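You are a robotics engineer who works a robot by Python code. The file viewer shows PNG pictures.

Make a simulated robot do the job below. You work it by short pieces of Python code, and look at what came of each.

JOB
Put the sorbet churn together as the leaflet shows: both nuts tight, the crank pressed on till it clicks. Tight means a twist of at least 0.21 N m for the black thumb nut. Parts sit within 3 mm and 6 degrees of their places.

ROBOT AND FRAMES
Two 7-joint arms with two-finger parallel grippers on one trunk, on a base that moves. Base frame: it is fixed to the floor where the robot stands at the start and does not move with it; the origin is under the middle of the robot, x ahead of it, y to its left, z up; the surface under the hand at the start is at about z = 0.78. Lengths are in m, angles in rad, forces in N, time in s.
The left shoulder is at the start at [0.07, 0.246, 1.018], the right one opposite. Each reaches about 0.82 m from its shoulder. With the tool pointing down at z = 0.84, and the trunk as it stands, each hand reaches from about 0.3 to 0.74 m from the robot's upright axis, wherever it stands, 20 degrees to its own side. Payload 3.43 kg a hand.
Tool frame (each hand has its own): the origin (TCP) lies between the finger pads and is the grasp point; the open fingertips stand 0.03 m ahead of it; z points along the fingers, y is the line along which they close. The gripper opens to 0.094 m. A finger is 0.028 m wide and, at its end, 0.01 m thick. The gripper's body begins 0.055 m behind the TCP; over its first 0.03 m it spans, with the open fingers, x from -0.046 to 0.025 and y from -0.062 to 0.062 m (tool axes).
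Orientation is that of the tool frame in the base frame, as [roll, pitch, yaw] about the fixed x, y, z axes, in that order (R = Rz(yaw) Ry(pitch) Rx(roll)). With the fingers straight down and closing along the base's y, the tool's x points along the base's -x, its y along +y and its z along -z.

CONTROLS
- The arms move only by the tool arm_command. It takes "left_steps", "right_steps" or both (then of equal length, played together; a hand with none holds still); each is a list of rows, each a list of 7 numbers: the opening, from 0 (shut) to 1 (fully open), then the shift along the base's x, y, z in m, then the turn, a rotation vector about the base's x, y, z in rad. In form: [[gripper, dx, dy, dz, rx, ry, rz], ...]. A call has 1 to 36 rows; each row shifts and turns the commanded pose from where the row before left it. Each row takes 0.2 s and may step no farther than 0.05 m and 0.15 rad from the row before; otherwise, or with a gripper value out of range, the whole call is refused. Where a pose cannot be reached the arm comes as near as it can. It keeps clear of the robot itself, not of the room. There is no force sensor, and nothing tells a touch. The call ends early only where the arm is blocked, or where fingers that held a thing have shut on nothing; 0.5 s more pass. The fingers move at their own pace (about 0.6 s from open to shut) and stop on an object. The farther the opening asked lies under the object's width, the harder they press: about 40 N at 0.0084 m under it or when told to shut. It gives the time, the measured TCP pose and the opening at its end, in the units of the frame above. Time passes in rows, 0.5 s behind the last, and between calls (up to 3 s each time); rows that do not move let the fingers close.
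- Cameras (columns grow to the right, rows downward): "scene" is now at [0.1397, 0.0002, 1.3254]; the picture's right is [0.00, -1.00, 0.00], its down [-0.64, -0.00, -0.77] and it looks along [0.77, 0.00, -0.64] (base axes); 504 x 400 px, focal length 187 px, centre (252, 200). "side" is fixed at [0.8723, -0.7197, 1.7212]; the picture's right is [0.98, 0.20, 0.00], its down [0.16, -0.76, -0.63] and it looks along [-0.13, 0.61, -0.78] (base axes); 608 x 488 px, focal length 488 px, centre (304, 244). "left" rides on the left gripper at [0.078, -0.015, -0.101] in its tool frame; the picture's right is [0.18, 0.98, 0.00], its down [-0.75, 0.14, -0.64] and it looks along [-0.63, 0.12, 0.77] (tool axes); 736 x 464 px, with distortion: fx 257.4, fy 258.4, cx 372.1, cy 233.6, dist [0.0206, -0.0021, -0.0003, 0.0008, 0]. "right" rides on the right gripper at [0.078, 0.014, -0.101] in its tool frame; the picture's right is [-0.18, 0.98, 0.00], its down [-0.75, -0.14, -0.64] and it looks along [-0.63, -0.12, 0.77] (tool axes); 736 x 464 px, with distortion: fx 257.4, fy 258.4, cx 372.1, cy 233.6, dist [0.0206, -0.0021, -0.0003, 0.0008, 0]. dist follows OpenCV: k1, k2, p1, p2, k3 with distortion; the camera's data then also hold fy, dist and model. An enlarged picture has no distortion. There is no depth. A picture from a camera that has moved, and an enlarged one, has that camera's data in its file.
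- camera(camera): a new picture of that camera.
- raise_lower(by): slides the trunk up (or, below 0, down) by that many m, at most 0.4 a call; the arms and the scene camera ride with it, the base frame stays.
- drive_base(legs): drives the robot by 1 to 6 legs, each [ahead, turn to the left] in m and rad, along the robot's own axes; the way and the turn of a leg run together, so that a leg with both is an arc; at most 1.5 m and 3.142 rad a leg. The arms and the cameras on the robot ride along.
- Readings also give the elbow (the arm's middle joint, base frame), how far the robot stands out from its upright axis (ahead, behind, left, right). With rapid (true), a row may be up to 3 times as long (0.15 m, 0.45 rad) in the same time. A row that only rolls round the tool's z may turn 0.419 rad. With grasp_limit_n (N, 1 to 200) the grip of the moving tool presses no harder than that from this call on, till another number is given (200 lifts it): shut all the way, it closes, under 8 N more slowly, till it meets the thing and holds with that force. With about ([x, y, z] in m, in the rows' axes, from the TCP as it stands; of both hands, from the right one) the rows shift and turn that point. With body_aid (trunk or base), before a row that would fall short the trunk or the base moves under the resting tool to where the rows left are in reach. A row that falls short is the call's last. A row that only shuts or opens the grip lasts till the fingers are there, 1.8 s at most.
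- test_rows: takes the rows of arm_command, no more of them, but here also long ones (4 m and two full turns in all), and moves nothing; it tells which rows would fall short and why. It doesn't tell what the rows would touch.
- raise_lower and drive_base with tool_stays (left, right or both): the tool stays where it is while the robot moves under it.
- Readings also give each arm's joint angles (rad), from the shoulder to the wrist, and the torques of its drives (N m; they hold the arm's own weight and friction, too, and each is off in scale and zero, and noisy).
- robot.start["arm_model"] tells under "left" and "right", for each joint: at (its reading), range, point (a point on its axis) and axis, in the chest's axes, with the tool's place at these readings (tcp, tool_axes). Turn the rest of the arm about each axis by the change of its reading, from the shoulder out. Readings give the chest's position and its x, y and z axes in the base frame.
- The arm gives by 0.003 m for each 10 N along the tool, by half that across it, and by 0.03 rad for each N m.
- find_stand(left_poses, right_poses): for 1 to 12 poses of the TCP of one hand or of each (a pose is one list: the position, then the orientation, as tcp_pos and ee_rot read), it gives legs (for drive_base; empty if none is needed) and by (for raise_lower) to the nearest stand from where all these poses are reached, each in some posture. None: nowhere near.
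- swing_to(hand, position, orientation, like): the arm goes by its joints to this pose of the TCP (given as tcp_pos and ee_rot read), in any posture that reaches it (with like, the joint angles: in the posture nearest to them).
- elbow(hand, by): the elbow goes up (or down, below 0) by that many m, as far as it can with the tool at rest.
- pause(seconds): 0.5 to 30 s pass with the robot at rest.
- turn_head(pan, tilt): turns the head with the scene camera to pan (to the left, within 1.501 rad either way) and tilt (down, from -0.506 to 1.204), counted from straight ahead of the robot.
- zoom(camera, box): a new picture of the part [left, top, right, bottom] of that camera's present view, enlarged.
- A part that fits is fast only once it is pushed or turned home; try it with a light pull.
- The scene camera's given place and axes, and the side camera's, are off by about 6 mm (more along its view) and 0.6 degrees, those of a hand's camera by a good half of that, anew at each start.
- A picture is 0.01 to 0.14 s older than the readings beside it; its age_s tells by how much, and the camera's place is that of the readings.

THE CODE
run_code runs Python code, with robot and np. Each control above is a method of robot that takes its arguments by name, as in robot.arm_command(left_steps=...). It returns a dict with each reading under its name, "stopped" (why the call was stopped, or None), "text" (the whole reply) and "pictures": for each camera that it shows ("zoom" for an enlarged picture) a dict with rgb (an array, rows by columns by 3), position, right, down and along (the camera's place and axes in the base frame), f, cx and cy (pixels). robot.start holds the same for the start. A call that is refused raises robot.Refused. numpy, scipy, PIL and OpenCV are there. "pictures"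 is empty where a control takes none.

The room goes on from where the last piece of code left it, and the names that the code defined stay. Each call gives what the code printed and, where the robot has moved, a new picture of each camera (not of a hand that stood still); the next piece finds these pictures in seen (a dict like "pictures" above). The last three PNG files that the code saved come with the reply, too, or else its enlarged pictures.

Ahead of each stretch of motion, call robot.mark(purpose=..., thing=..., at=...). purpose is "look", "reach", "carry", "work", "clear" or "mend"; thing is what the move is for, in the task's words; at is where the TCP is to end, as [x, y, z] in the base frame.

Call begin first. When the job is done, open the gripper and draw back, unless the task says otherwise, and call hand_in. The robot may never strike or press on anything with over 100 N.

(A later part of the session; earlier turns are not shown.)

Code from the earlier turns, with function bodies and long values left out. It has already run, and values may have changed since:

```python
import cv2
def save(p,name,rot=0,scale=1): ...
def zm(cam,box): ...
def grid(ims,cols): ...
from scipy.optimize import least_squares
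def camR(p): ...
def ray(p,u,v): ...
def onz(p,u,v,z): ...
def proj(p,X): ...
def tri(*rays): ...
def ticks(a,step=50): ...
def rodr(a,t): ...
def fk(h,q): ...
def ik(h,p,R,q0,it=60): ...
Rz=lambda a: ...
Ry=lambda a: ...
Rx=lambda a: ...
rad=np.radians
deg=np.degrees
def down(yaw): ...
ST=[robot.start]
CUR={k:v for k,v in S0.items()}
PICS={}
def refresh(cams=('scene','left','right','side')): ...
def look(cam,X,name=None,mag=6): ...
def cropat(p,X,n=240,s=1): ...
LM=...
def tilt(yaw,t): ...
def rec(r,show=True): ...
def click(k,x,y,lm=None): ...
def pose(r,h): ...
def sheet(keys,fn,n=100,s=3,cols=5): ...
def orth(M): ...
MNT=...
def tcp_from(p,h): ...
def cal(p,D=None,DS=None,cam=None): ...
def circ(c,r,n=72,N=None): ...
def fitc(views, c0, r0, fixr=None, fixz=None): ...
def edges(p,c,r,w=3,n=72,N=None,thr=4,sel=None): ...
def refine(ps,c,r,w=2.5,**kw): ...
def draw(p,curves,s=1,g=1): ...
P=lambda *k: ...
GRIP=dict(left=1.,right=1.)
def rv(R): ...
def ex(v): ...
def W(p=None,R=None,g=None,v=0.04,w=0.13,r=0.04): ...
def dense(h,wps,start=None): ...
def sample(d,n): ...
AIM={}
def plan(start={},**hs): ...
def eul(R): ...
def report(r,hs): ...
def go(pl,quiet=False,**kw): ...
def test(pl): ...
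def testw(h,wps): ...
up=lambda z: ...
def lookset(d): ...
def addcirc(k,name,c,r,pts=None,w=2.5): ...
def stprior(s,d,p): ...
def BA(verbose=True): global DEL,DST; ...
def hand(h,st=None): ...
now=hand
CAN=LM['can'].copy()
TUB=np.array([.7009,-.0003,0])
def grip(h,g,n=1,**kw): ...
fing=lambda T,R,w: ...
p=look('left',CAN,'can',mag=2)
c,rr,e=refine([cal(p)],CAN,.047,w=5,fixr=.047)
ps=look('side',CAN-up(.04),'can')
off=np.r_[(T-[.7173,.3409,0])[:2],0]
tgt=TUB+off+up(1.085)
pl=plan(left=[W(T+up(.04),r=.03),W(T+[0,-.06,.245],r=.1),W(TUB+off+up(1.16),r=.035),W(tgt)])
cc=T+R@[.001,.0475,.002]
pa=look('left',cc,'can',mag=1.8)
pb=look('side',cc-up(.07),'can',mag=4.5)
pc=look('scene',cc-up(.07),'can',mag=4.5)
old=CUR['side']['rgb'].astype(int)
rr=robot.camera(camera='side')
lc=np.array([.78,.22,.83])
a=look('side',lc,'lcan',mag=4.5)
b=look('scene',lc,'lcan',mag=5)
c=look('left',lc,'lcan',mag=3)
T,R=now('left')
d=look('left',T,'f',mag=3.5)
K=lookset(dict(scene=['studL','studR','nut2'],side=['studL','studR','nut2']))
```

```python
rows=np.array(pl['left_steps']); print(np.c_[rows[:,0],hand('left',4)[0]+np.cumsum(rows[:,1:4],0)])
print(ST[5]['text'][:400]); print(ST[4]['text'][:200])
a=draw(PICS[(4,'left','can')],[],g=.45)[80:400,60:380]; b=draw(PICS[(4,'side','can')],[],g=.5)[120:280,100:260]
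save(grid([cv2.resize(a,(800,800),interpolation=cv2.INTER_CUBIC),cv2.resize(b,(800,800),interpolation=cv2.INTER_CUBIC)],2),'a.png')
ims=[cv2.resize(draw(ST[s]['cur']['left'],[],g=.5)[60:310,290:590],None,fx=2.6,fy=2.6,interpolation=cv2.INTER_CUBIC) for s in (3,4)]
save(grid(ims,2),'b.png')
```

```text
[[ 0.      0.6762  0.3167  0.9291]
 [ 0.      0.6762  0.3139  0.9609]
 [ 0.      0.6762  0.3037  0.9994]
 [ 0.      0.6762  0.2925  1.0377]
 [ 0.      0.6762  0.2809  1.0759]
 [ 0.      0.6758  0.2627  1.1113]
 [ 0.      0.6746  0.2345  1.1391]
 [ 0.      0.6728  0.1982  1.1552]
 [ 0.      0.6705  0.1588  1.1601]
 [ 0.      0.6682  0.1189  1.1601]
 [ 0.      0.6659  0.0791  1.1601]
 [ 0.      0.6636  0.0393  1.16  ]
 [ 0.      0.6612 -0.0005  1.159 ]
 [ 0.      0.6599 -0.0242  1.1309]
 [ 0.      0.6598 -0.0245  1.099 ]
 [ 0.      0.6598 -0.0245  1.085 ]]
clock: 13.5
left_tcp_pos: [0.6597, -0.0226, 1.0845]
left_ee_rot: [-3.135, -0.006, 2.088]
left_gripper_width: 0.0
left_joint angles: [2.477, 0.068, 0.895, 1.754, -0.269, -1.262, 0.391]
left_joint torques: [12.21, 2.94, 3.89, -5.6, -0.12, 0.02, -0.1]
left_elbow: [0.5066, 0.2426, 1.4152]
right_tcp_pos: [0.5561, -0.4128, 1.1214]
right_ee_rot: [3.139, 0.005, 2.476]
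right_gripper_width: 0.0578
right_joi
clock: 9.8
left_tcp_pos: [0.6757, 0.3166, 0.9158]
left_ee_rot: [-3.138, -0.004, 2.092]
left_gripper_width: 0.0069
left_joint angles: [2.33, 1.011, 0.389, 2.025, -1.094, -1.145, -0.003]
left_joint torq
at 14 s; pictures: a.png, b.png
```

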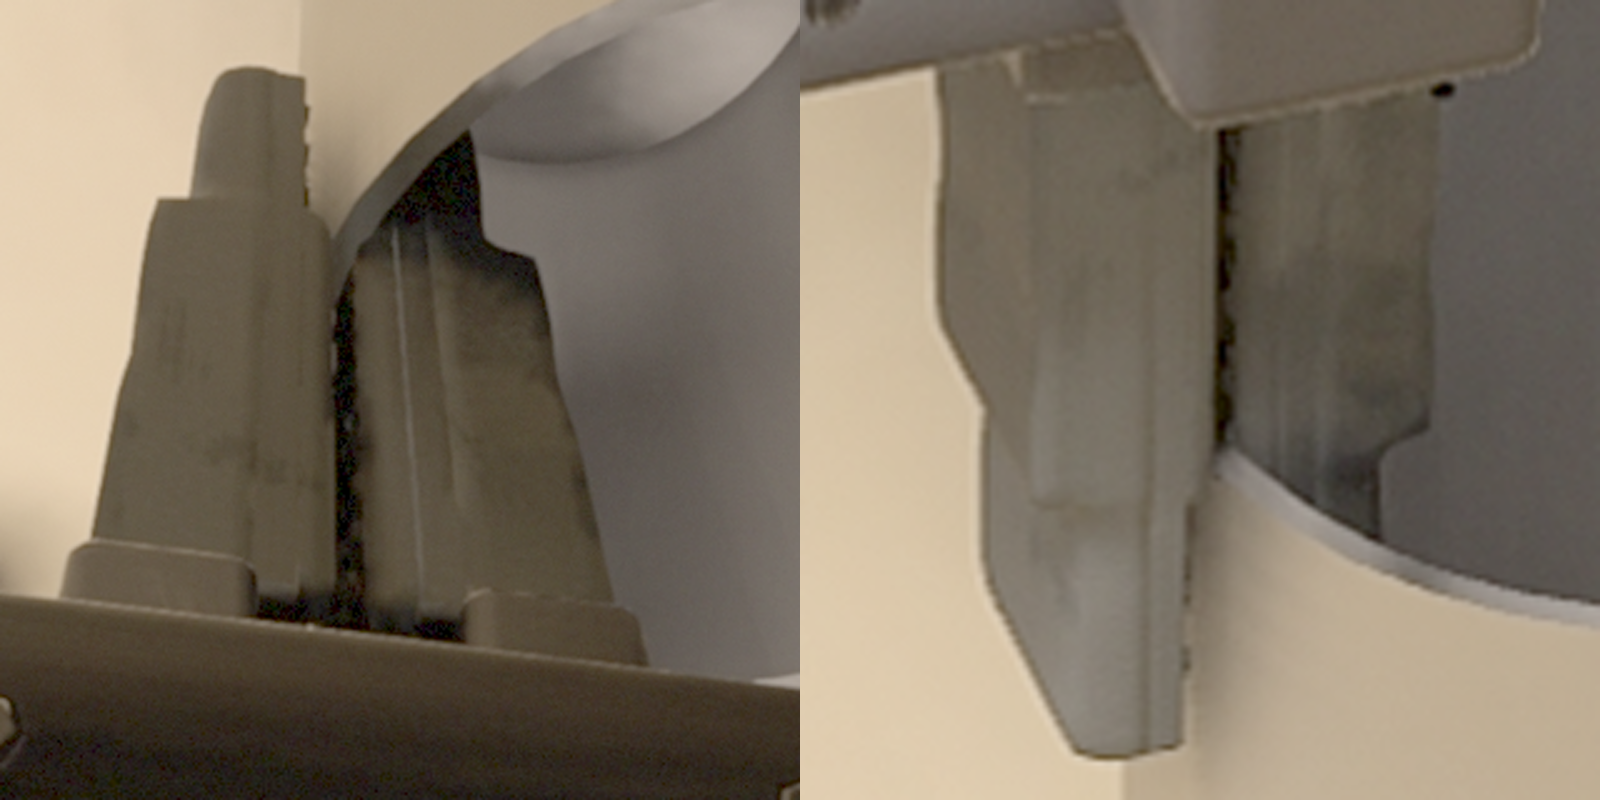

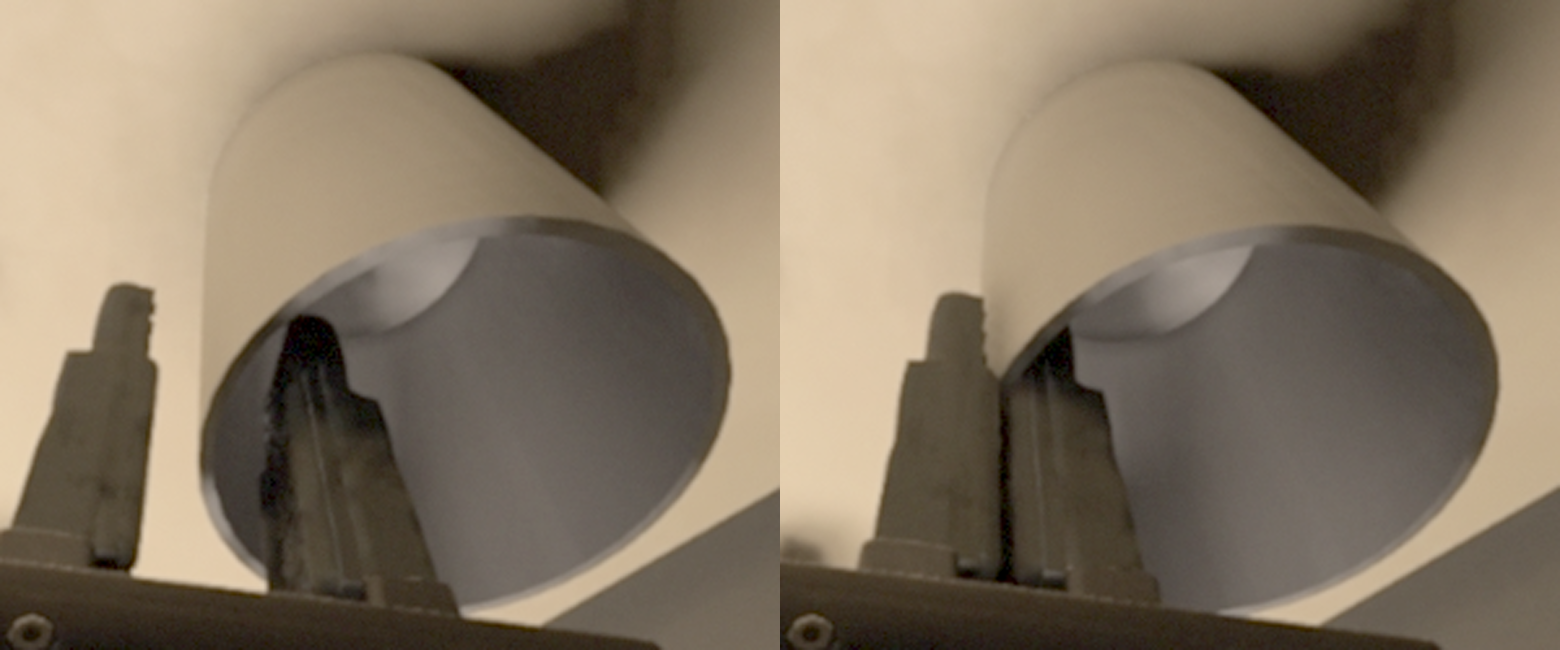

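```python
def onplane(p,u,v,c,N):
    o,d=ray(p,u,v); return o+d*((c-o)@N)/(d@N)
def linedist(p,u,v,c,a):
    o,d=ray(p,u,v); n=np.cross(a,d); return (c-o)@n/np.linalg.norm(n)
ps,pc,pl_=P(5,'side','lcan'),P(5,'scene','lcan'),P(5,'left','lcan')
def fitlying(rim,sil,x0):
    def res(x):
        c=x[:3];a=np.array([np.cos(x[3]),np.sin(x[3]),0]);o=[]
        for p,pts,r in rim: o+=[np.linalg.norm(onplane(p,u,v,c,a)-c)-r for u,v in pts]
        for p,pts in sil: o+=[3*(abs(linedist(p,u,v,c,a))-.05) for u,v in pts]
        return np.array(o)*1e3
    s=least_squares(res,x0,x_scale=[1e-3]*3+[1e-2],loss='soft_l1',f_scale=.3);return s.x,s.fun
sil=[(pc,[(150,194),(305,128),(195,323),(335,262)]),(ps,[(312,142),(388,282),(166,219),(200,293)]),(pl_,[(412,700-488),(556,2)])]
x,f=fitlying([(ps,[(233,347),(390,303),(337,265),(285,387)],.047)],sil,[.805,.165,.83,-1.0]);print(x,f.round(1))
a=np.array([np.cos(x[3]),np.sin(x[3]),0])
x,f=fitlying([(ps,edges(ps,x[:3],.047,2,N=a),.047)],sil,x);print(x,deg(x[3]),f[-10:].round(1))
O=x[:3].copy();a=np.array([np.cos(x[3]),np.sin(x[3]),0]);ang=deg(x[3])
save(grid([draw(p,[circ(O,.05,N=a),circ(O-a*.131,.05,N=a)]) for p in (ps,pc)],2),'a.png')
G=O-a*.073; G[2]=.83+.0176+.03; print(G)
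def horiz(adir):  # tool z along -a, closing axis vertical
    return Rz(rad(adir+180))@Ry(-np.pi/2)@down(-90)
for ad,cen in [(-165,[.81,.38]),(-180,[.81,.40]),(-150,[.81,.40])]:
    a2=np.array([np.cos(rad(ad)),np.sin(rad(ad)),0]); O2=np.r_[cen,.83]+a2*.073; pin=O2+up(.0465)-a2*.02
    print(ad,O2,end=' ')
    testw('left',[W([G[0],G[1],1.06],down(ang)),W(G),W(np.r_[(G[:2]+cen)/2,G[2]],down((ang+ad)/2)),W(np.r_[cen,G[2]],down(ad)),W(np.r_[cen,G[2]+.06]),W(pin+a2*.08+up(.03),horiz(ad)),W(pin+a2*.06),W(pin),W([.78,.36,.91],down(ad+90)),W([.76,.3,1.15],down(-110)),W([.745,-.016,1.15]),W([.745,-.016,.91])])
```

```text
[ 0.808   0.1622  0.8249 -1.0797] [-0.  -0.   0.   0.   0.2  2.3  0.2 11.9 -3.2 -1.7 -2.2 -2.4  2.6 -1.7]
[ 0.8081  0.1623  0.8246 -1.0797] -61.864434580248776 [ 0.4  2.5  0.  11.8 -3.2 -1.6 -2.1 -2.4  2.9 -1.4]
[0.7737 0.2266 0.8776]
-165 [0.7395 0.3611 0.83  ] left hand would fall short: row 6, 7, 8, 9, 10, 11, 12 (row 6: joint 2, 5 at its end (1 is at the shoulder); short by 0.035 m and 0.541 rad; another posture of the arm reaches the last pose; with body_aid the robot looks for a place from which the rows are in reach)
-180 [0.737 0.4   0.83 ] every row is in reach
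-150 [0.7468 0.3635 0.83  ] left hand would fall short: row 6, 7, 8, 9 (row 6: joint 5 at its end (1 is at the shoulder); short by 0.056 m and 0.873 rad; another posture of the arm reaches the last pose; with body_aid the robot looks for a place from which the rows are in reach)
at 14 s; pictures: scene, side, a.png
```

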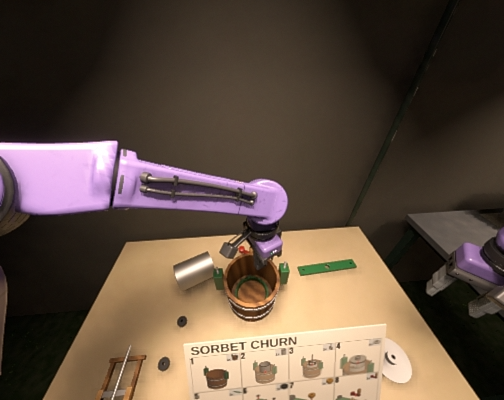

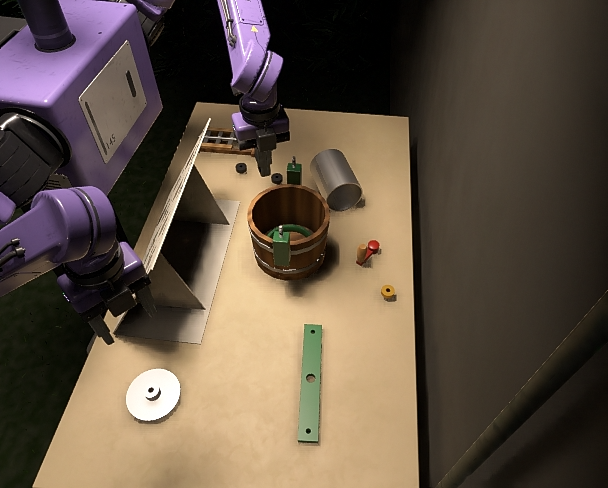

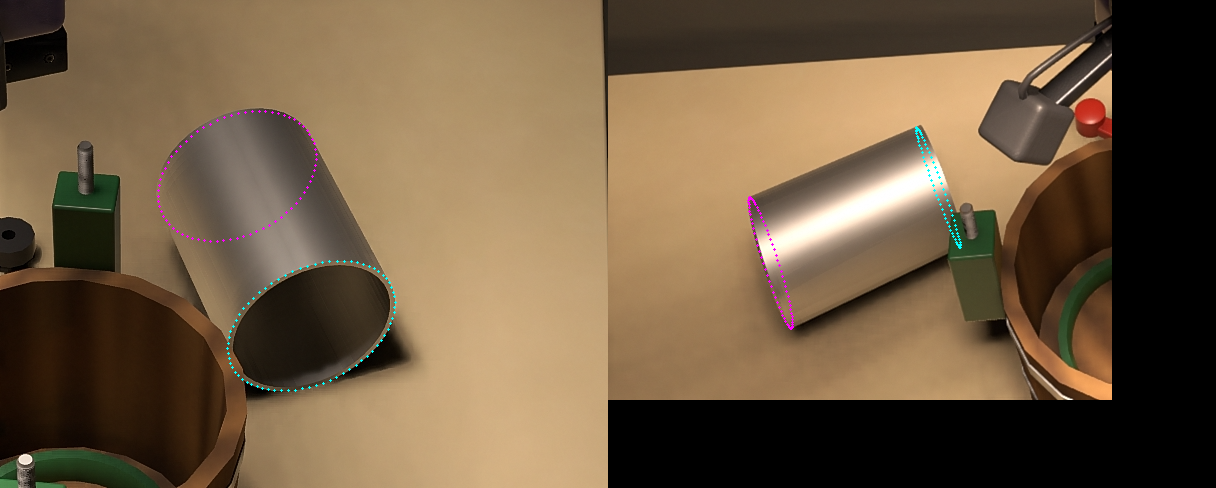

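```python
def fitlying(rim,sil,x0):
    def res(x):
        c=x[:3];a=np.array([np.cos(x[3]),np.sin(x[3]),0]);o=[]
        for p,pts,r in rim: o+=[np.linalg.norm(onplane(p,u,v,c,a)-c)-r for u,v in pts]
        for p,pts in sil: o+=[3*(abs(linedist(p,u,v,c,a))-.05) for u,v in pts]
        return np.array(o)*1e3
    s=least_squares(lambda y:res(np.r_[y[:2],.83,y[2]]),np.array(x0)[[0,1,3]],x_scale=[1e-3]*2+[1e-2],loss='soft_l1',f_scale=.3);return np.r_[s.x[:2],.83,s.x[2]],s.fun
sil[0]=(pc,[(150,194),(305,128),(195,323)])
x,f=fitlying([(ps,edges(ps,x[:3],.047,2,N=a),.047)],sil,x);print(x,deg(x[3]),f[-9:].round(1))
O=x[:3].copy();a=np.array([np.cos(x[3]),np.sin(x[3]),0]);ang=deg(x[3])
G=O-a*.075; G[2]=.83+.0176+.03; print(G)
T,R=now('left')
pl=plan(left=[W([G[0],G[1]-.01,1.07],down(ang),g=1,r=.07),W(G+up(.06))]);test(pl)
robot.mark(purpose='mend',thing='can',at=list(G))
r=go(pl)
pa=look('left',G-up(.04),'lcan',mag=1.6)
T,R=now('left')
save(ticks(draw(cal(pa),[circ(O,.05,N=a),circ(O-a*.131,.05,N=a),circ(O-a*.075,.05,N=a),fing(T,R,.0936)],g=.7)),'a.png',scale=2)
```

```text
[ 0.8084  0.1568  0.83   -1.0716] -61.397323068399814 [-1.2 -1.5 -0.6 -0.8 -1.9 -6.4 -5.2 -2.1 -5.3]
[0.7725 0.2227 0.8776]
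12 rows: every row is in reach
stopped: None t 16.4 chest z 1.1977
left tcp [0.7737 0.2206 0.9394] rpy [  0.43   0.02 -61.04] read [0.7732, 0.2212, 0.9393] w 0.0939
   err mm [ 1.21 -2.12  1.85] deg [ 0.22 -0.37  0.36]
   q [2.157, 0.524, 0.552, 1.665, -0.728, -1.072, -0.087] tq [15.29, -1.7, 4.79, -3.73, -0.1, 0.02, -0.1] el [0.5395, 0.3764, 1.3178]
at 16 s; pictures: scene, left, side, a.png
```

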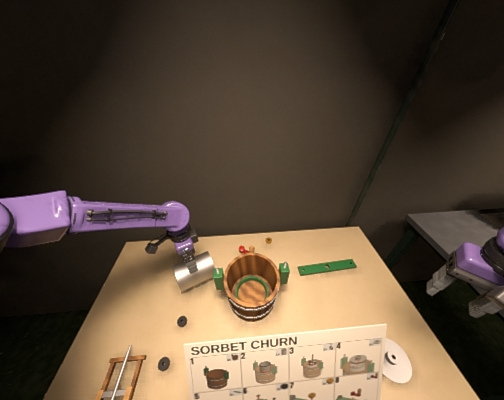

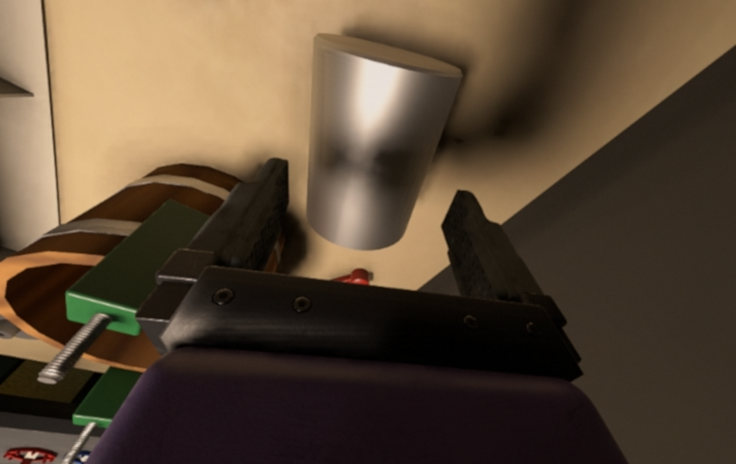

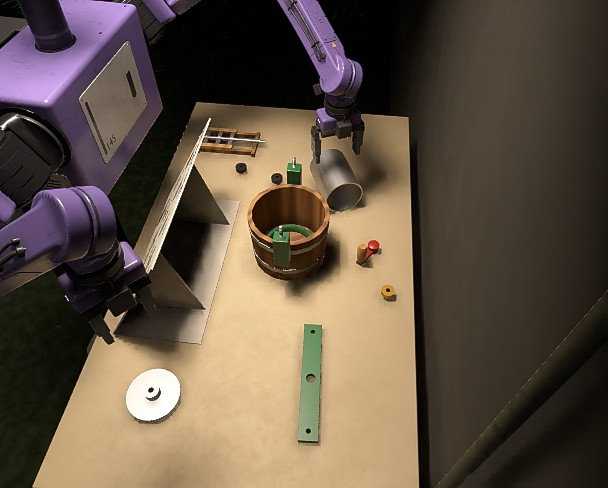

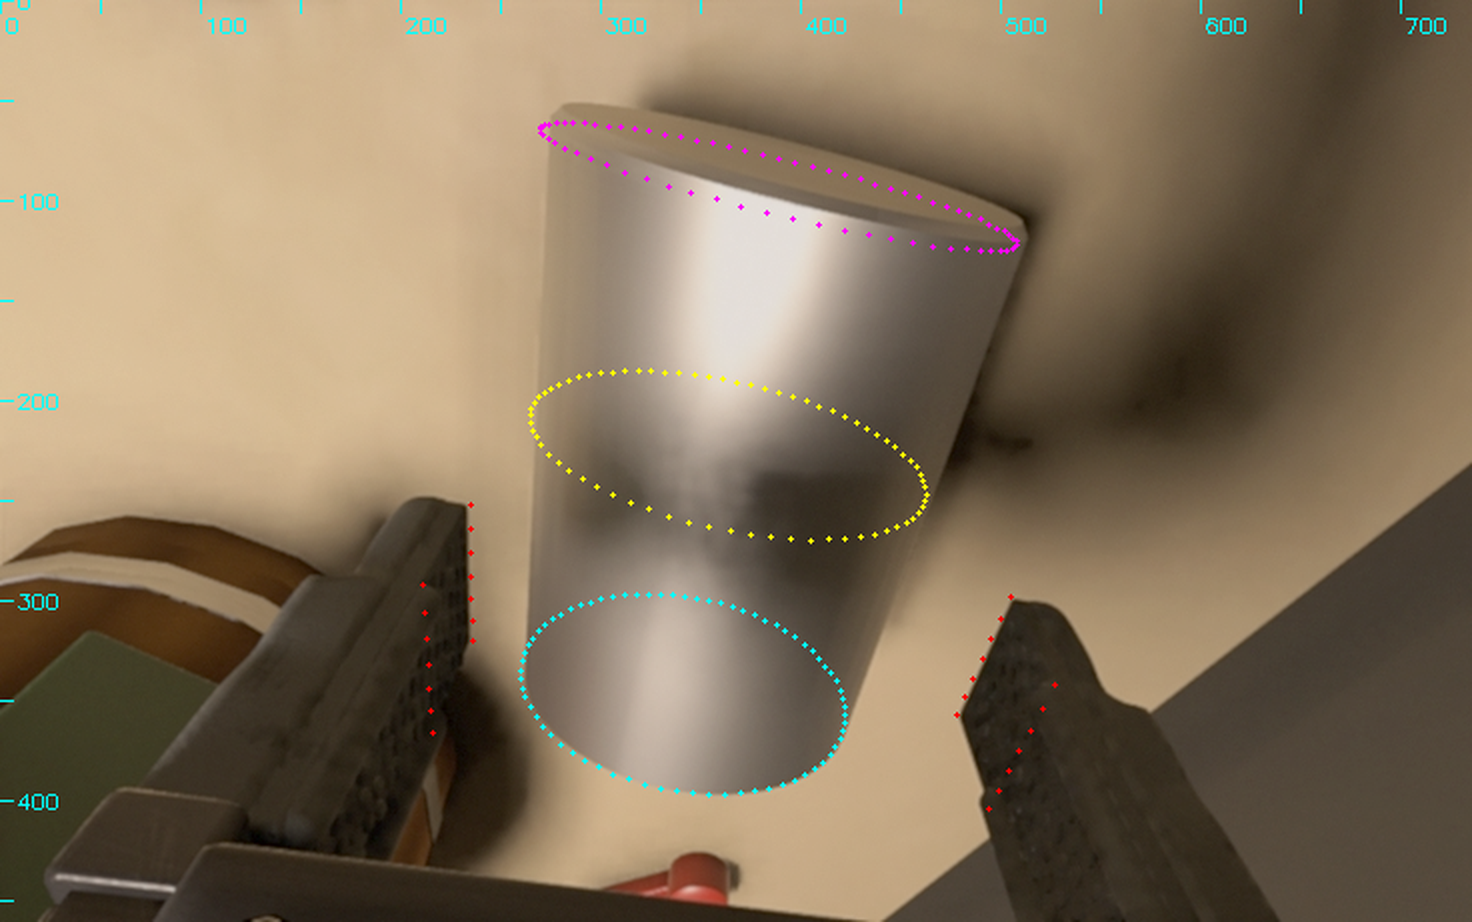

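```python
p=cal(pa); pts=np.array([(549,160),(527,650),(1023,260),(853,705)])/2
n=np.array([-a[1],a[0],0])
def rs(y):
    aa=np.array([np.cos(y[1]),np.sin(y[1]),0]); c=np.r_[G[:2],y[2]]+n*y[0]
    return [(abs(linedist(p,u,v,c,aa))-.05)*1e3 for u,v in pts]
y=least_squares(rs,[0,rad(ang),.83],x_scale=[1e-3,1e-2,1e-3]).x; print(y,deg(y[1]))
G=np.r_[(G+n*y[0])[:2],.83+.0172+.0295-.003]; ang=deg(y[1]); print(G)
robot.mark(purpose='mend',thing='can',at=list(G))
r=go(plan(left=[W(G+up(.012),down(ang),v=.03,r=.005),W(G,v=.008)]))
s0=look('side',G-up(.03),'lcan',mag=5);h0=CUR['left']
r=grip('left',0,2)
s1=look('side',G-up(.03),'lcan',mag=5);h1=CUR['left']
save(grid([s0['rgb'],s1['rgb'],h0['rgb'],h1['rgb']],2),'a.png')
```

```text
[ 0.0016 -1.0828  0.8289] -62.040939143793594
[0.7739 0.2234 0.8737]
stopped: None t 17.7 chest z 1.1968
left tcp [0.7741 0.2226 0.8749] rpy [ -0.16  -0.15 -61.94] read [0.7738, 0.2234, 0.8743] w 0.0939
   err mm [ 0.23 -0.86  1.23] deg [-0.21  0.07  0.1 ]
   q [2.002, 0.482, 0.532, 1.585, -0.792, -0.942, -0.15] tq [13.09, -1.67, 3.26, -2.1, -0.12, -0.05, 0.02] el [0.5631, 0.3658, 1.2847]
stopped: None t 18.5 chest z 1.1966
left tcp [0.7743 0.2227 0.8748] rpy [ -0.23  -0.15 -61.94] read [0.774, 0.2235, 0.8742] w 0.0935
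   err mm [ 0.43 -0.78  1.12] deg [-0.23  0.13  0.1 ]
   q [2.002, 0.482, 0.532, 1.585, -0.791, -0.944, -0.15] tq [12.45, -1.24, 3.28, -2.75, -0.18, -0.05, -0.06] el [0.5631, 0.3658, 1.2847]
at 19 s; pictures: scene, left, side, a.png
```

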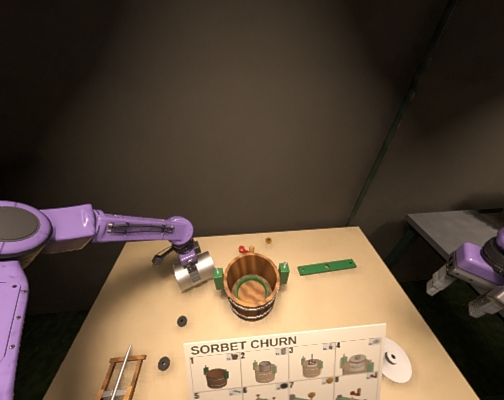

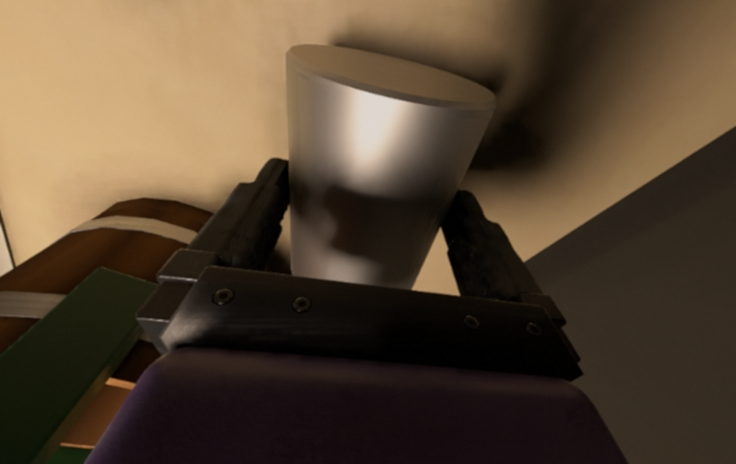

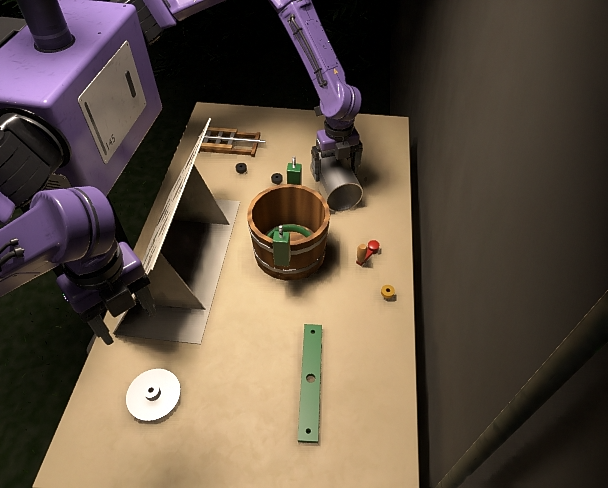

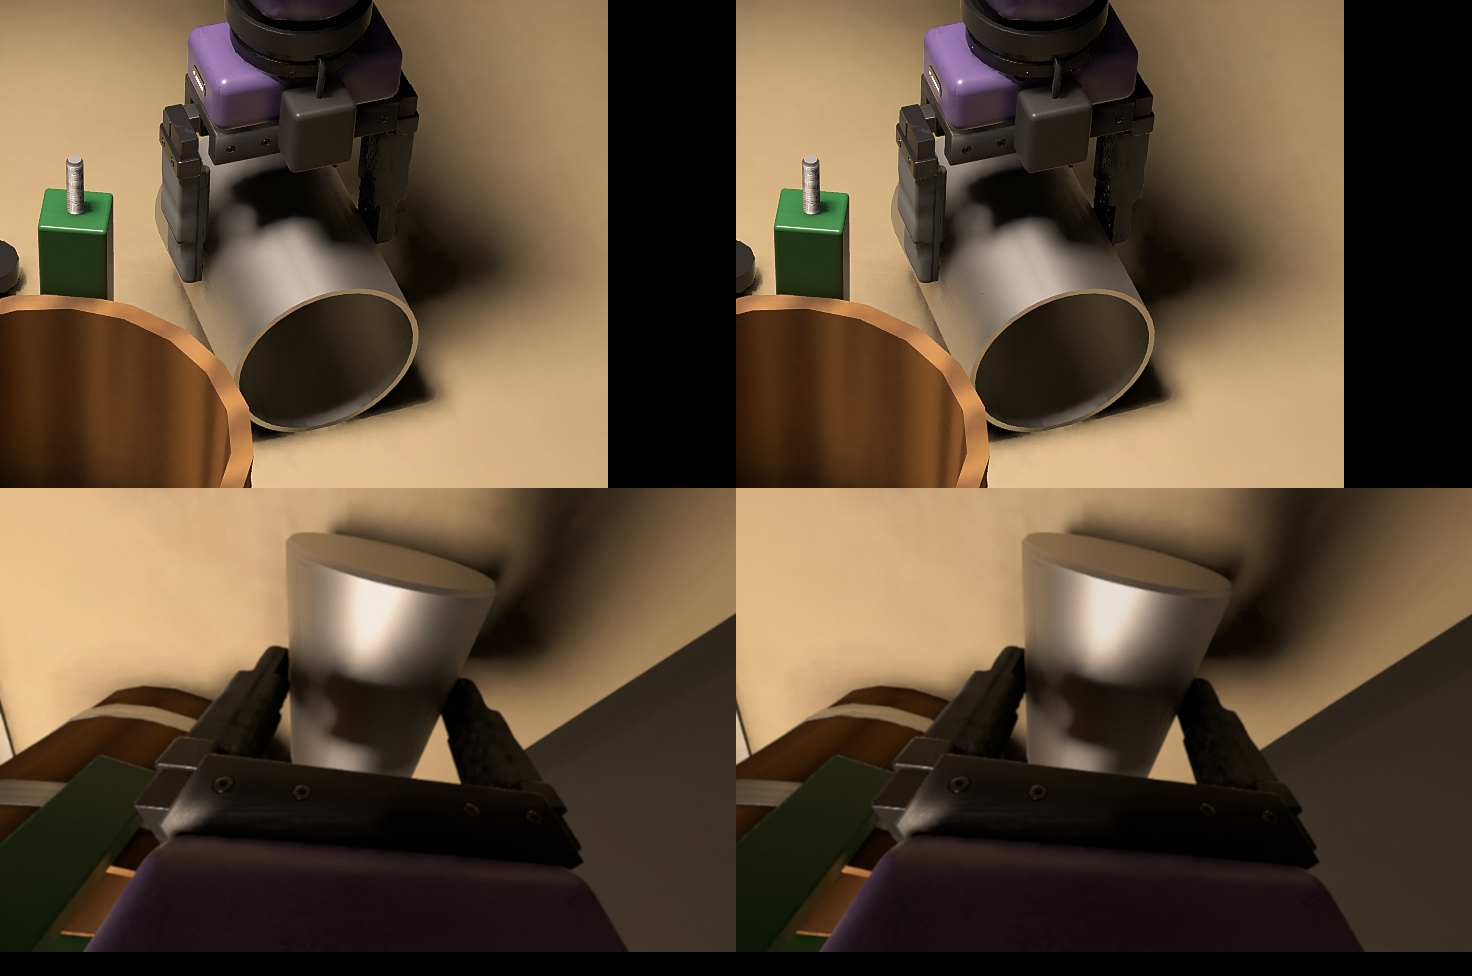

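```python
def rel(h,d=(0,0,0),w=(0,0,0),n=1,g=None,**kw):
    g=GRIP[h] if g is None else g; T,R=now(h); AIM[h]=(T+np.array(d),ex(np.array(w,float))@R)
    return go({h+'_steps':[[g]+[float(x)/n for x in d]+[float(x)/n for x in w]]*n},**kw)
robot.mark(purpose='mend',thing='can',at=list(G+up(.007)))
r=rel('left',up(.007),n=2)
s2=look('side',G-up(.03),'lcan',mag=5);h2=CUR['left']
save(grid([s1['rgb'],s2['rgb'],h1['rgb'],h2['rgb']],2),'a.png')
```

```text
stopped: None t 19.4 chest z 1.1972
left tcp [0.7741 0.2251 0.8784] rpy [ -0.23  -0.19 -61.92] read [0.7735, 0.2257, 0.8776] w 0.0935
   err mm [-0.18  2.42 -3.42] deg [-0.04 -0.01  0.01]
   q [2.016, 0.489, 0.529, 1.595, -0.789, -0.948, -0.15] tq [17.5, -1.25, 5.27, -3.92, -0.06, -0.12, -0.06] el [0.5618, 0.3669, 1.2878]
at 19 s; pictures: scene, left, side, a.png
```

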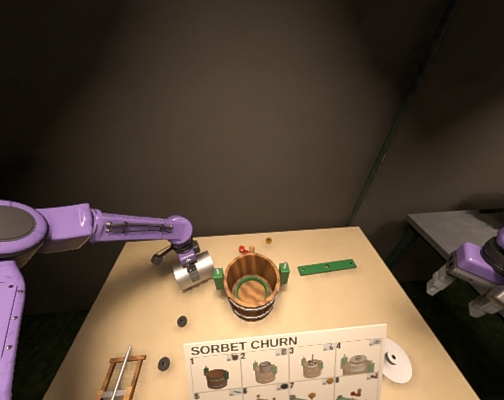

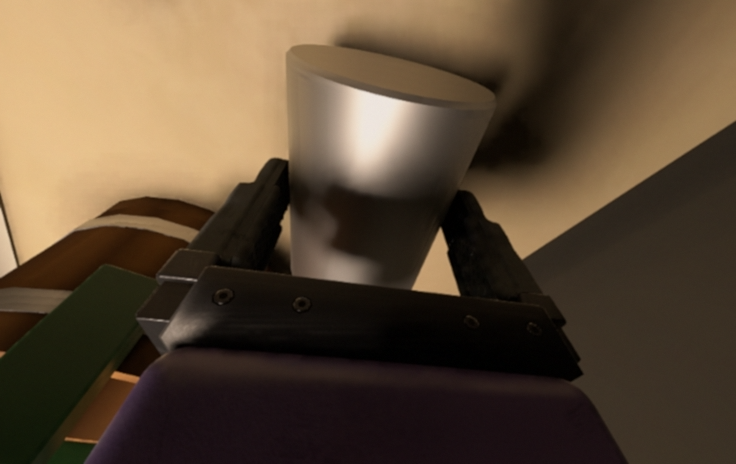

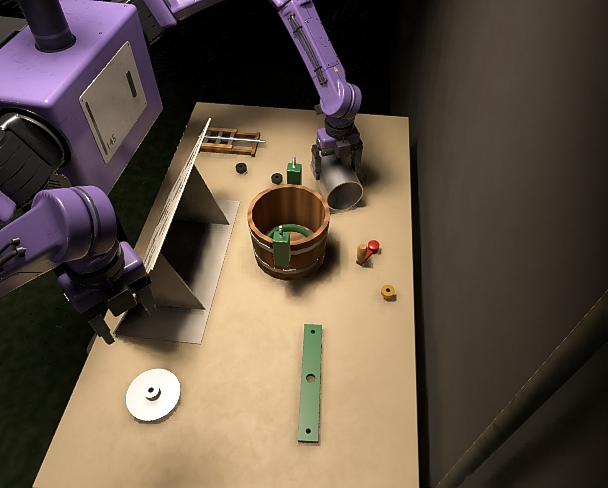

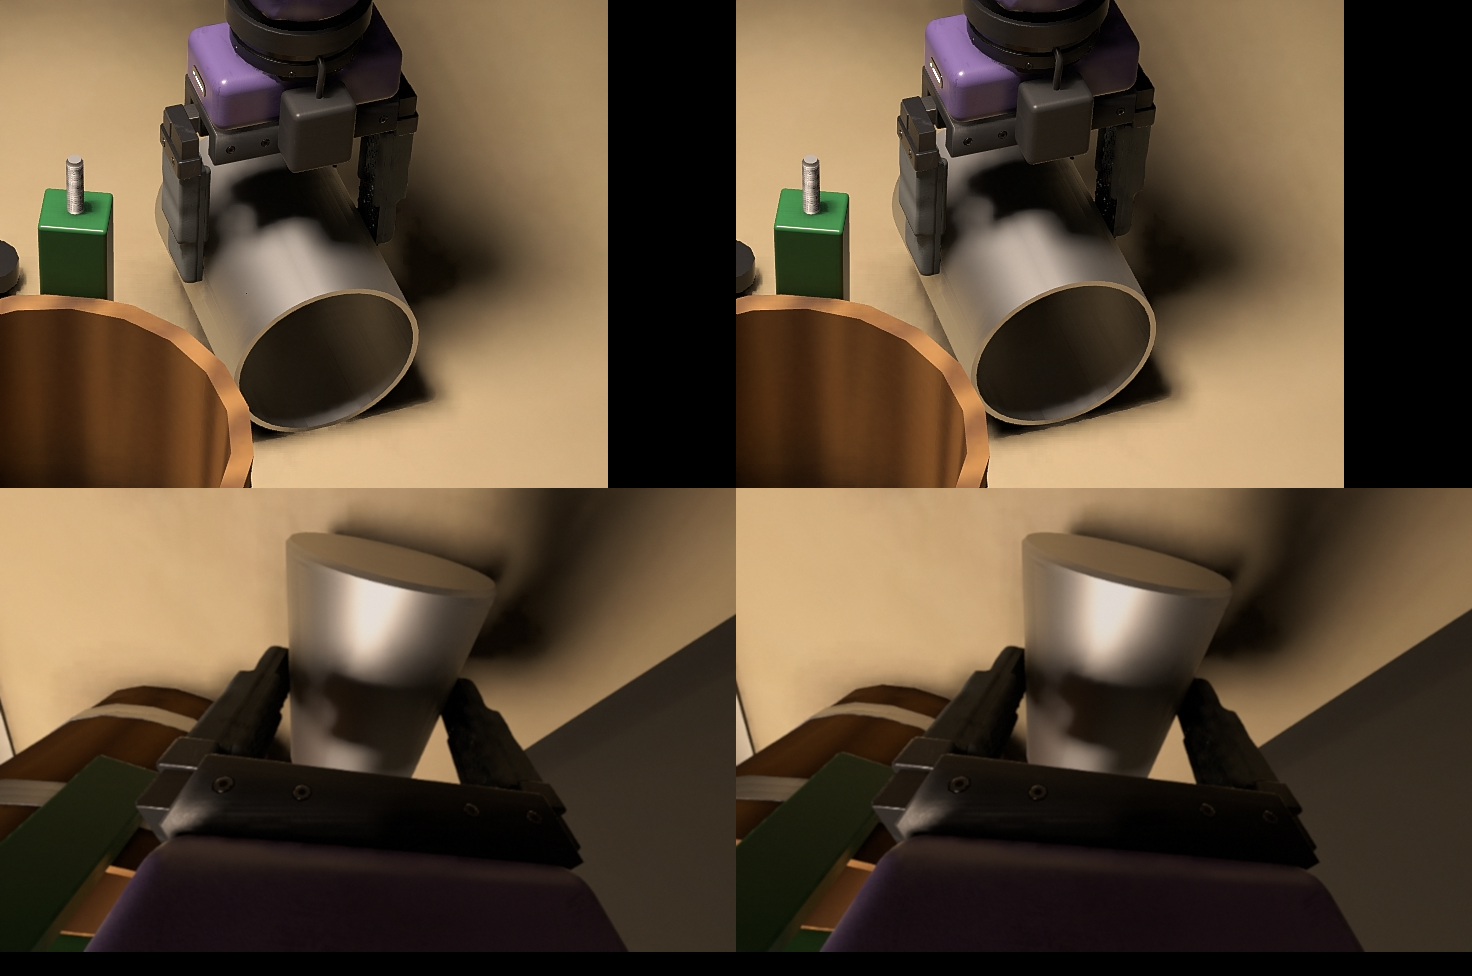

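```python
T,R=now('left'); cen=np.array([.81,.40])
pl=plan(left=[W(np.r_[T[:2]+(cen-T[:2])*.15,T[2]+.005],down(-72),r=.01,v=.025,w=.12),W(np.r_[cen,T[2]+.005],down(-180),r=.004,v=.025,w=.13),W(np.r_[cen,.875],v=.005)]);test(pl)
robot.mark(purpose='mend',thing='can',at=list(np.r_[cen,.875]))
r=go(pl)
```

```text
19 rows: every row is in reach
stopped: None t 23.8 chest z 1.199
left tcp [0.8097 0.4008 0.8759] rpy [  -0.08   -0.16 -179.93] read [0.8094, 0.4017, 0.8759] w 0.0935
   err mm [-0.28  0.78  0.95] deg [0.08 0.16 0.07]
   q [1.742, 0.895, 0.892, 1.279, -0.929, -1.288, -2.498] tq [17.33, -1.46, 6.59, -2.75, -0.03, -0.02, -0.02] el [0.5113, 0.4571, 1.2152]
at 24 s; pictures: scene, left, side
```

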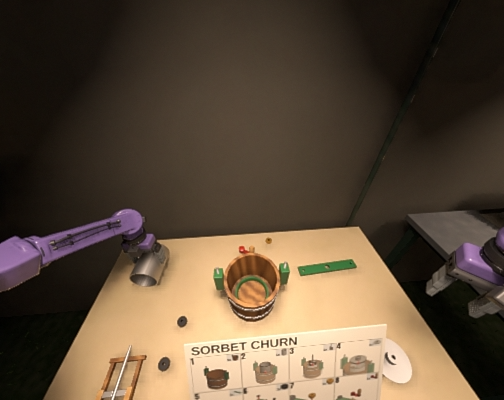

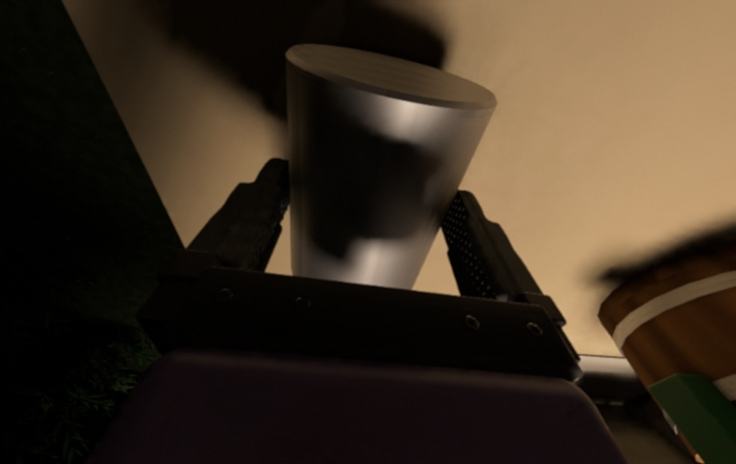

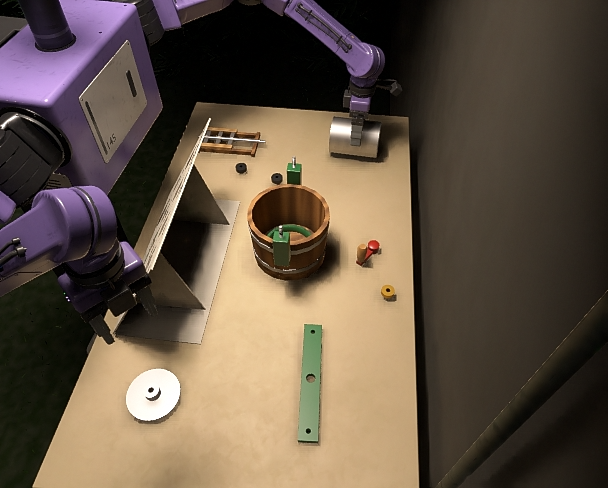

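```python
robot.mark(purpose='mend',thing='can',at=[.81,.40,.89])
T,R=now('left'); AIM['left']=(T+up(.014),R)
r=go({'left_steps':[[0,0,0,-.001,0,0,0],[1,0,0,0,0,0,0],[1,0,0,0,0,0,0],[1,0,0,.003,0,0,0],[1,0,0,.005,0,0,0],[1,0,0,.007,0,0,0]]})
O=np.array([.735,.4008,.83]);a=np.array([-1.,0,0])
pc=cal(look('scene',O,'lcan'));ps=cal(look('side',O+[.04,0,0],'lcan'))
save(grid([draw(p,[circ(O,.05,N=a),circ(O-a*.131,.05,N=a)],g=.7) for p in (ps,pc)],2),'a.png')
```

```text
stopped: None t 25.5 chest z 1.1976
left tcp [0.8099 0.4011 0.8903] rpy [ -0.22  -0.07 179.59] read [0.8101, 0.4017, 0.89] w 0.0942
   err mm [0.17 0.29 0.32] deg [ 0.13 -0.09 -0.47]
   q [1.777, 0.906, 0.888, 1.295, -0.915, -1.319, -2.494] tq [14.76, -2.39, 5.64, -2.62, -0.02, -0.11, -0.11] el [0.5087, 0.4575, 1.2198]
at 25 s; pictures: scene, left, side, a.png
```

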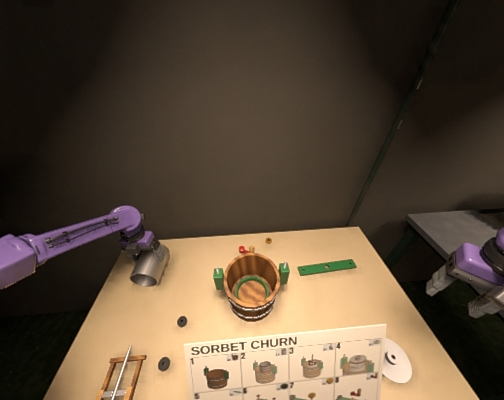

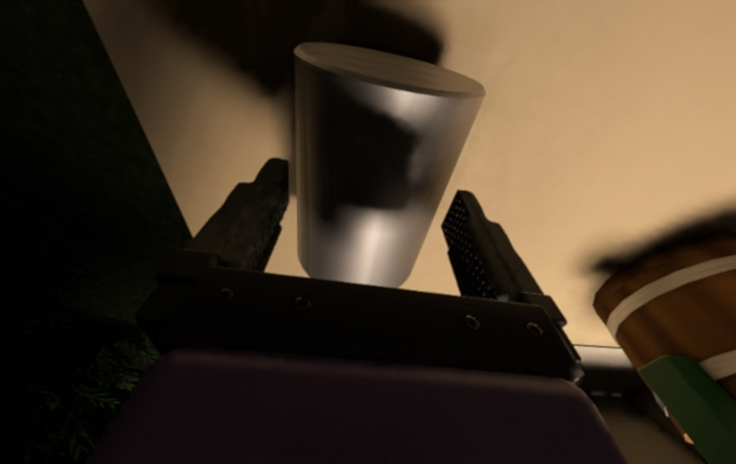

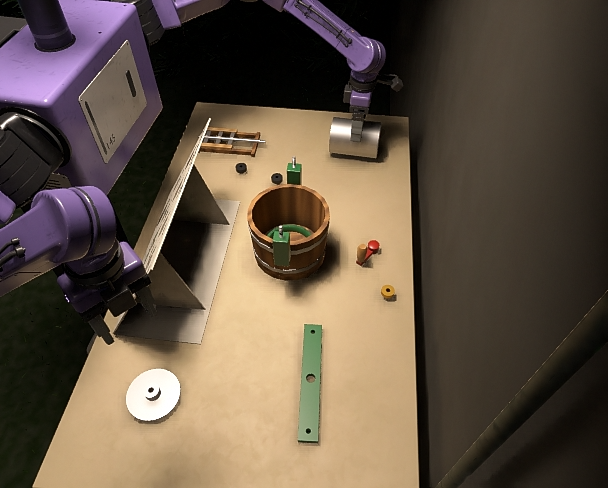

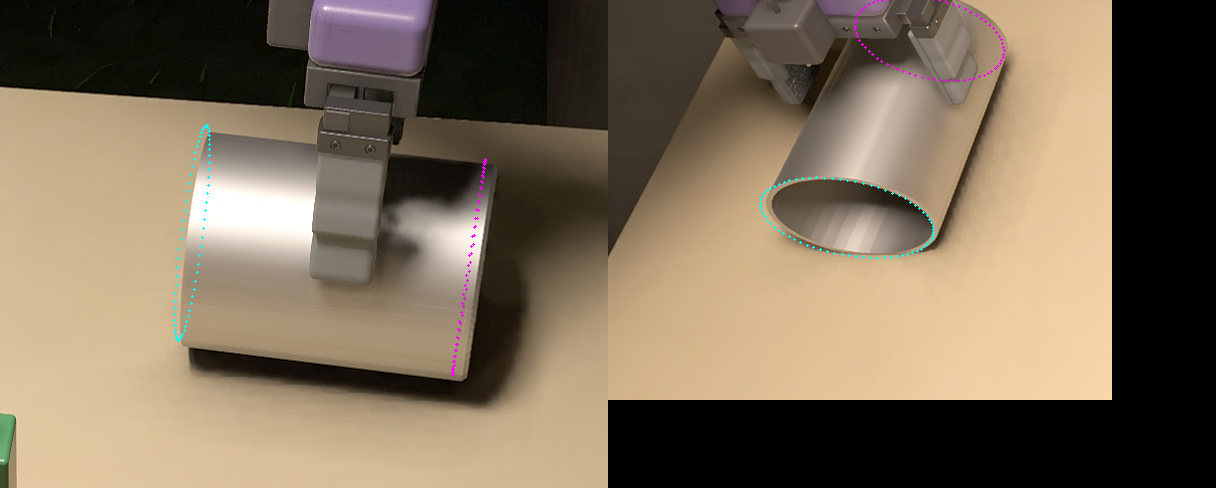

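```python
def boxpts(lo,hi,d=.008):
    g=np.stack(np.meshgrid(*[np.linspace(a,b,max(2,int(np.ceil((b-a)/d))+1)) for a,b in zip(lo,hi)],indexing='ij'),-1).reshape(-1,3)
    return g[np.any(np.isclose(g,lo)|np.isclose(g,hi),axis=1)]
_s=np.random.RandomState(0).randn(300,3);_s/=np.linalg.norm(_s,axis=1)[:,None]
def handpts(h,w):
    o=dict(fing=np.vstack([np.vstack([boxpts([-.014,w/2,.008],[.014,w/2+.01,.03],.004),boxpts([-.016,w/2,-.065],[.016,w/2+.02,.008])])*[1,s,1] for s in(1,-1)]),
      body=np.vstack([boxpts([-.026,-.052,-.115],[.026,.052,-.055]),boxpts([-.048,-.016,-.105],[-.025,.016,-.062]),_s*.045+[0,0,-.135]]),
      cam=_s*.027+[.088,MNT[h][0][1]*1.13,-.113],wrist=_s*.065+[0,0,-.195])
    return o
def dbox(X,c,hs,yaw=0):
    q=np.abs((X-c)@Rz(yaw))-hs; return np.linalg.norm(np.maximum(q,0),axis=1)+np.minimum(q.max(1),0)
def dcyl(X,c,a,r,L):
    t=(X-c)@a; q=np.c_[np.linalg.norm(X-c-t[:,None]*a,axis=1)-r,np.abs(t-L/2)-L/2]; return np.linalg.norm(np.maximum(q,0),axis=1)+np.minimum(q.max(1),0)
ez=np.array([0,0,1.]); TY=rad(4.75)
def dleaf(X):
    o=np.array([.379,-.296,.78]);u=Rz(TY)@[0,1,0];v=np.array([.527,-.284,1.043])-o;L=np.linalg.norm(v);v/=L
    Y=X-o;return np.linalg.norm(Y-np.clip(Y@u,0,.421)[:,None]*u-np.clip(Y@v,0,L)[:,None]*v,axis=1)
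OB=dict(table=lambda X:X[:,2]-.78,tub=lambda X:dcyl(X,TUB+up(.78),ez,.092,.138),leaf=dleaf,wall=lambda X:(1.0-X[:,0]-X[:,1]*.083),
  posts=lambda X:np.minimum(*[np.minimum(dbox(X,np.r_[LM[s][:2],.92],[.015,.013,.04],TY),dcyl(X,np.r_[LM[s][:2],.96],ez,.004,.03)) for s in('studL','studR')]),
  rack=lambda X:dbox(X,[.44,.359,.785],[.087,.053,.006],rad(5)),dasher=lambda X:dcyl(X,np.array([.35,.351,.797]),Rz(rad(5))[:,0],.005,.2),
  nut1=lambda X:dcyl(X,np.r_[LM['nut1'][:2],.78],ez,.016,.017),nut2=lambda X:dcyl(X,np.r_[LM['nut2'][:2],.78],ez,.016,.017),
  can=lambda X:dcyl(X,np.array([.738,.3985,.829]),np.array([1.,0,0]),.05,.133))
def clear(h,pl,extra=None,lim=.03,start=None):
    T,R=start or now(h); best={}
    for i,row in enumerate(pl[h+'_steps']):
      for _ in range(2):
        T=T+np.array(row[1:4])/2;R=ex(np.array(row[4:])/2)@R; hp=handpts(h,row[0]*.094)
        if extra is not None: hp['held']=extra
        for k,v in hp.items():
            X=T+v@R.T
            for n,f in OB.items():
                d=f(X).min()
                if d<best.get((k,n),(lim,))[0]: best[(k,n)]=(round(float(d),4),i)
    print('clear:',best)
O=np.array([.738,.3985,.829]); pin=O+up(.047)-a*.018
pl=plan(left=[W([.808,.40,.95],r=.03),W([.67,.3985,.92],horiz(-180),g=.36,r=.03),W(pin+a*.075)]);test(pl);clear('left',pl)
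```

```text
20 rows: every row is in reach
clear: {('fing', 'can'): (0.0049, 9), ('wrist', 'dasher'): (0.0175, 19), ('wrist', 'rack'): (0.0202, 19), ('body', 'dasher'): (0.0279, 19)}
at 25 s; pictures: scene, side
```

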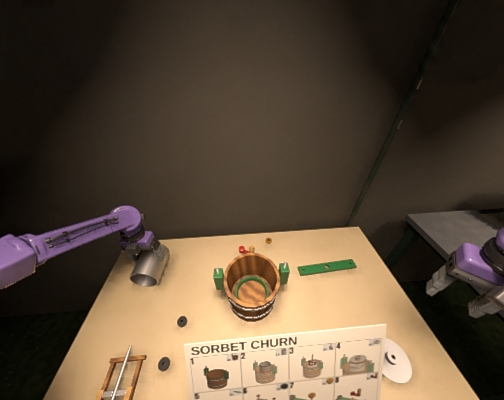

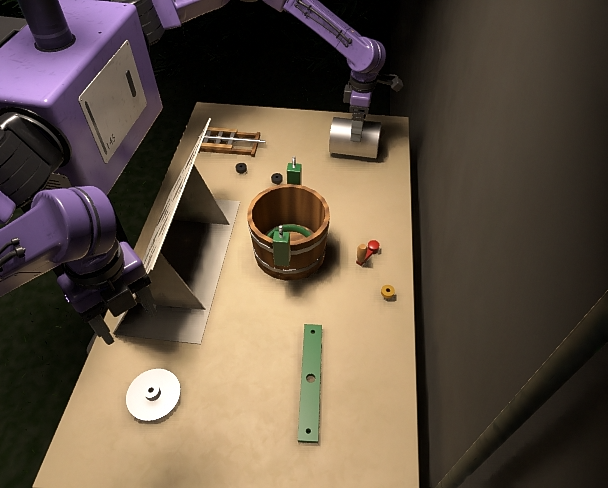

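```python
pl=plan(left=[W([.808,.40,.965],r=.03),W([.685,.3985,.935],horiz(-180),g=.36,r=.02),W(pin+a*.072+up(.022))]);test(pl);clear('left',pl)
robot.mark(purpose='mend',thing='can',at=list(pin))
r=go(pl)
T,R=now('left')
pa=cal(look('left',O+up(.03),'lcan',mag=1.6));pc=cal(look('scene',O-[.1,0,0],'lcan',mag=3));ps=cal(look('side',O+[-.1,0,.03],'lcan',mag=2.7))
hp=handpts('left',.034)
save(grid([ticks(draw(p,[circ(O,.047,N=a),circ(O-a*.131,.05,N=a)]+([T+hp['wrist']@R.T] if p is not pa else []),g=.7)) for p in (pa,ps,pc)],2),'a.png')
```

```text
20 rows: every row is in reach
clear: {('fing', 'can'): (0.0084, 0)}
stopped: None t 30.0 chest z 1.1977
left tcp [0.6835 0.3964 0.8981] rpy [ 90.22  -0.3  -89.9 ] read [0.6833, 0.3966, 0.8974] w 0.0332
   err mm [-0.51 -2.07  0.1 ] deg [-0.3  -0.22  0.1 ]
   q [2.381, 2.475, 0.182, 2.03, -2.096, 0.382, -2.15] tq [1.02, -4.35, 4.66, 6.94, -0.13, 0.53, -0.07] el [0.1799, 0.4268, 1.0166]
at 30 s; pictures: scene, left, side, a.png
```

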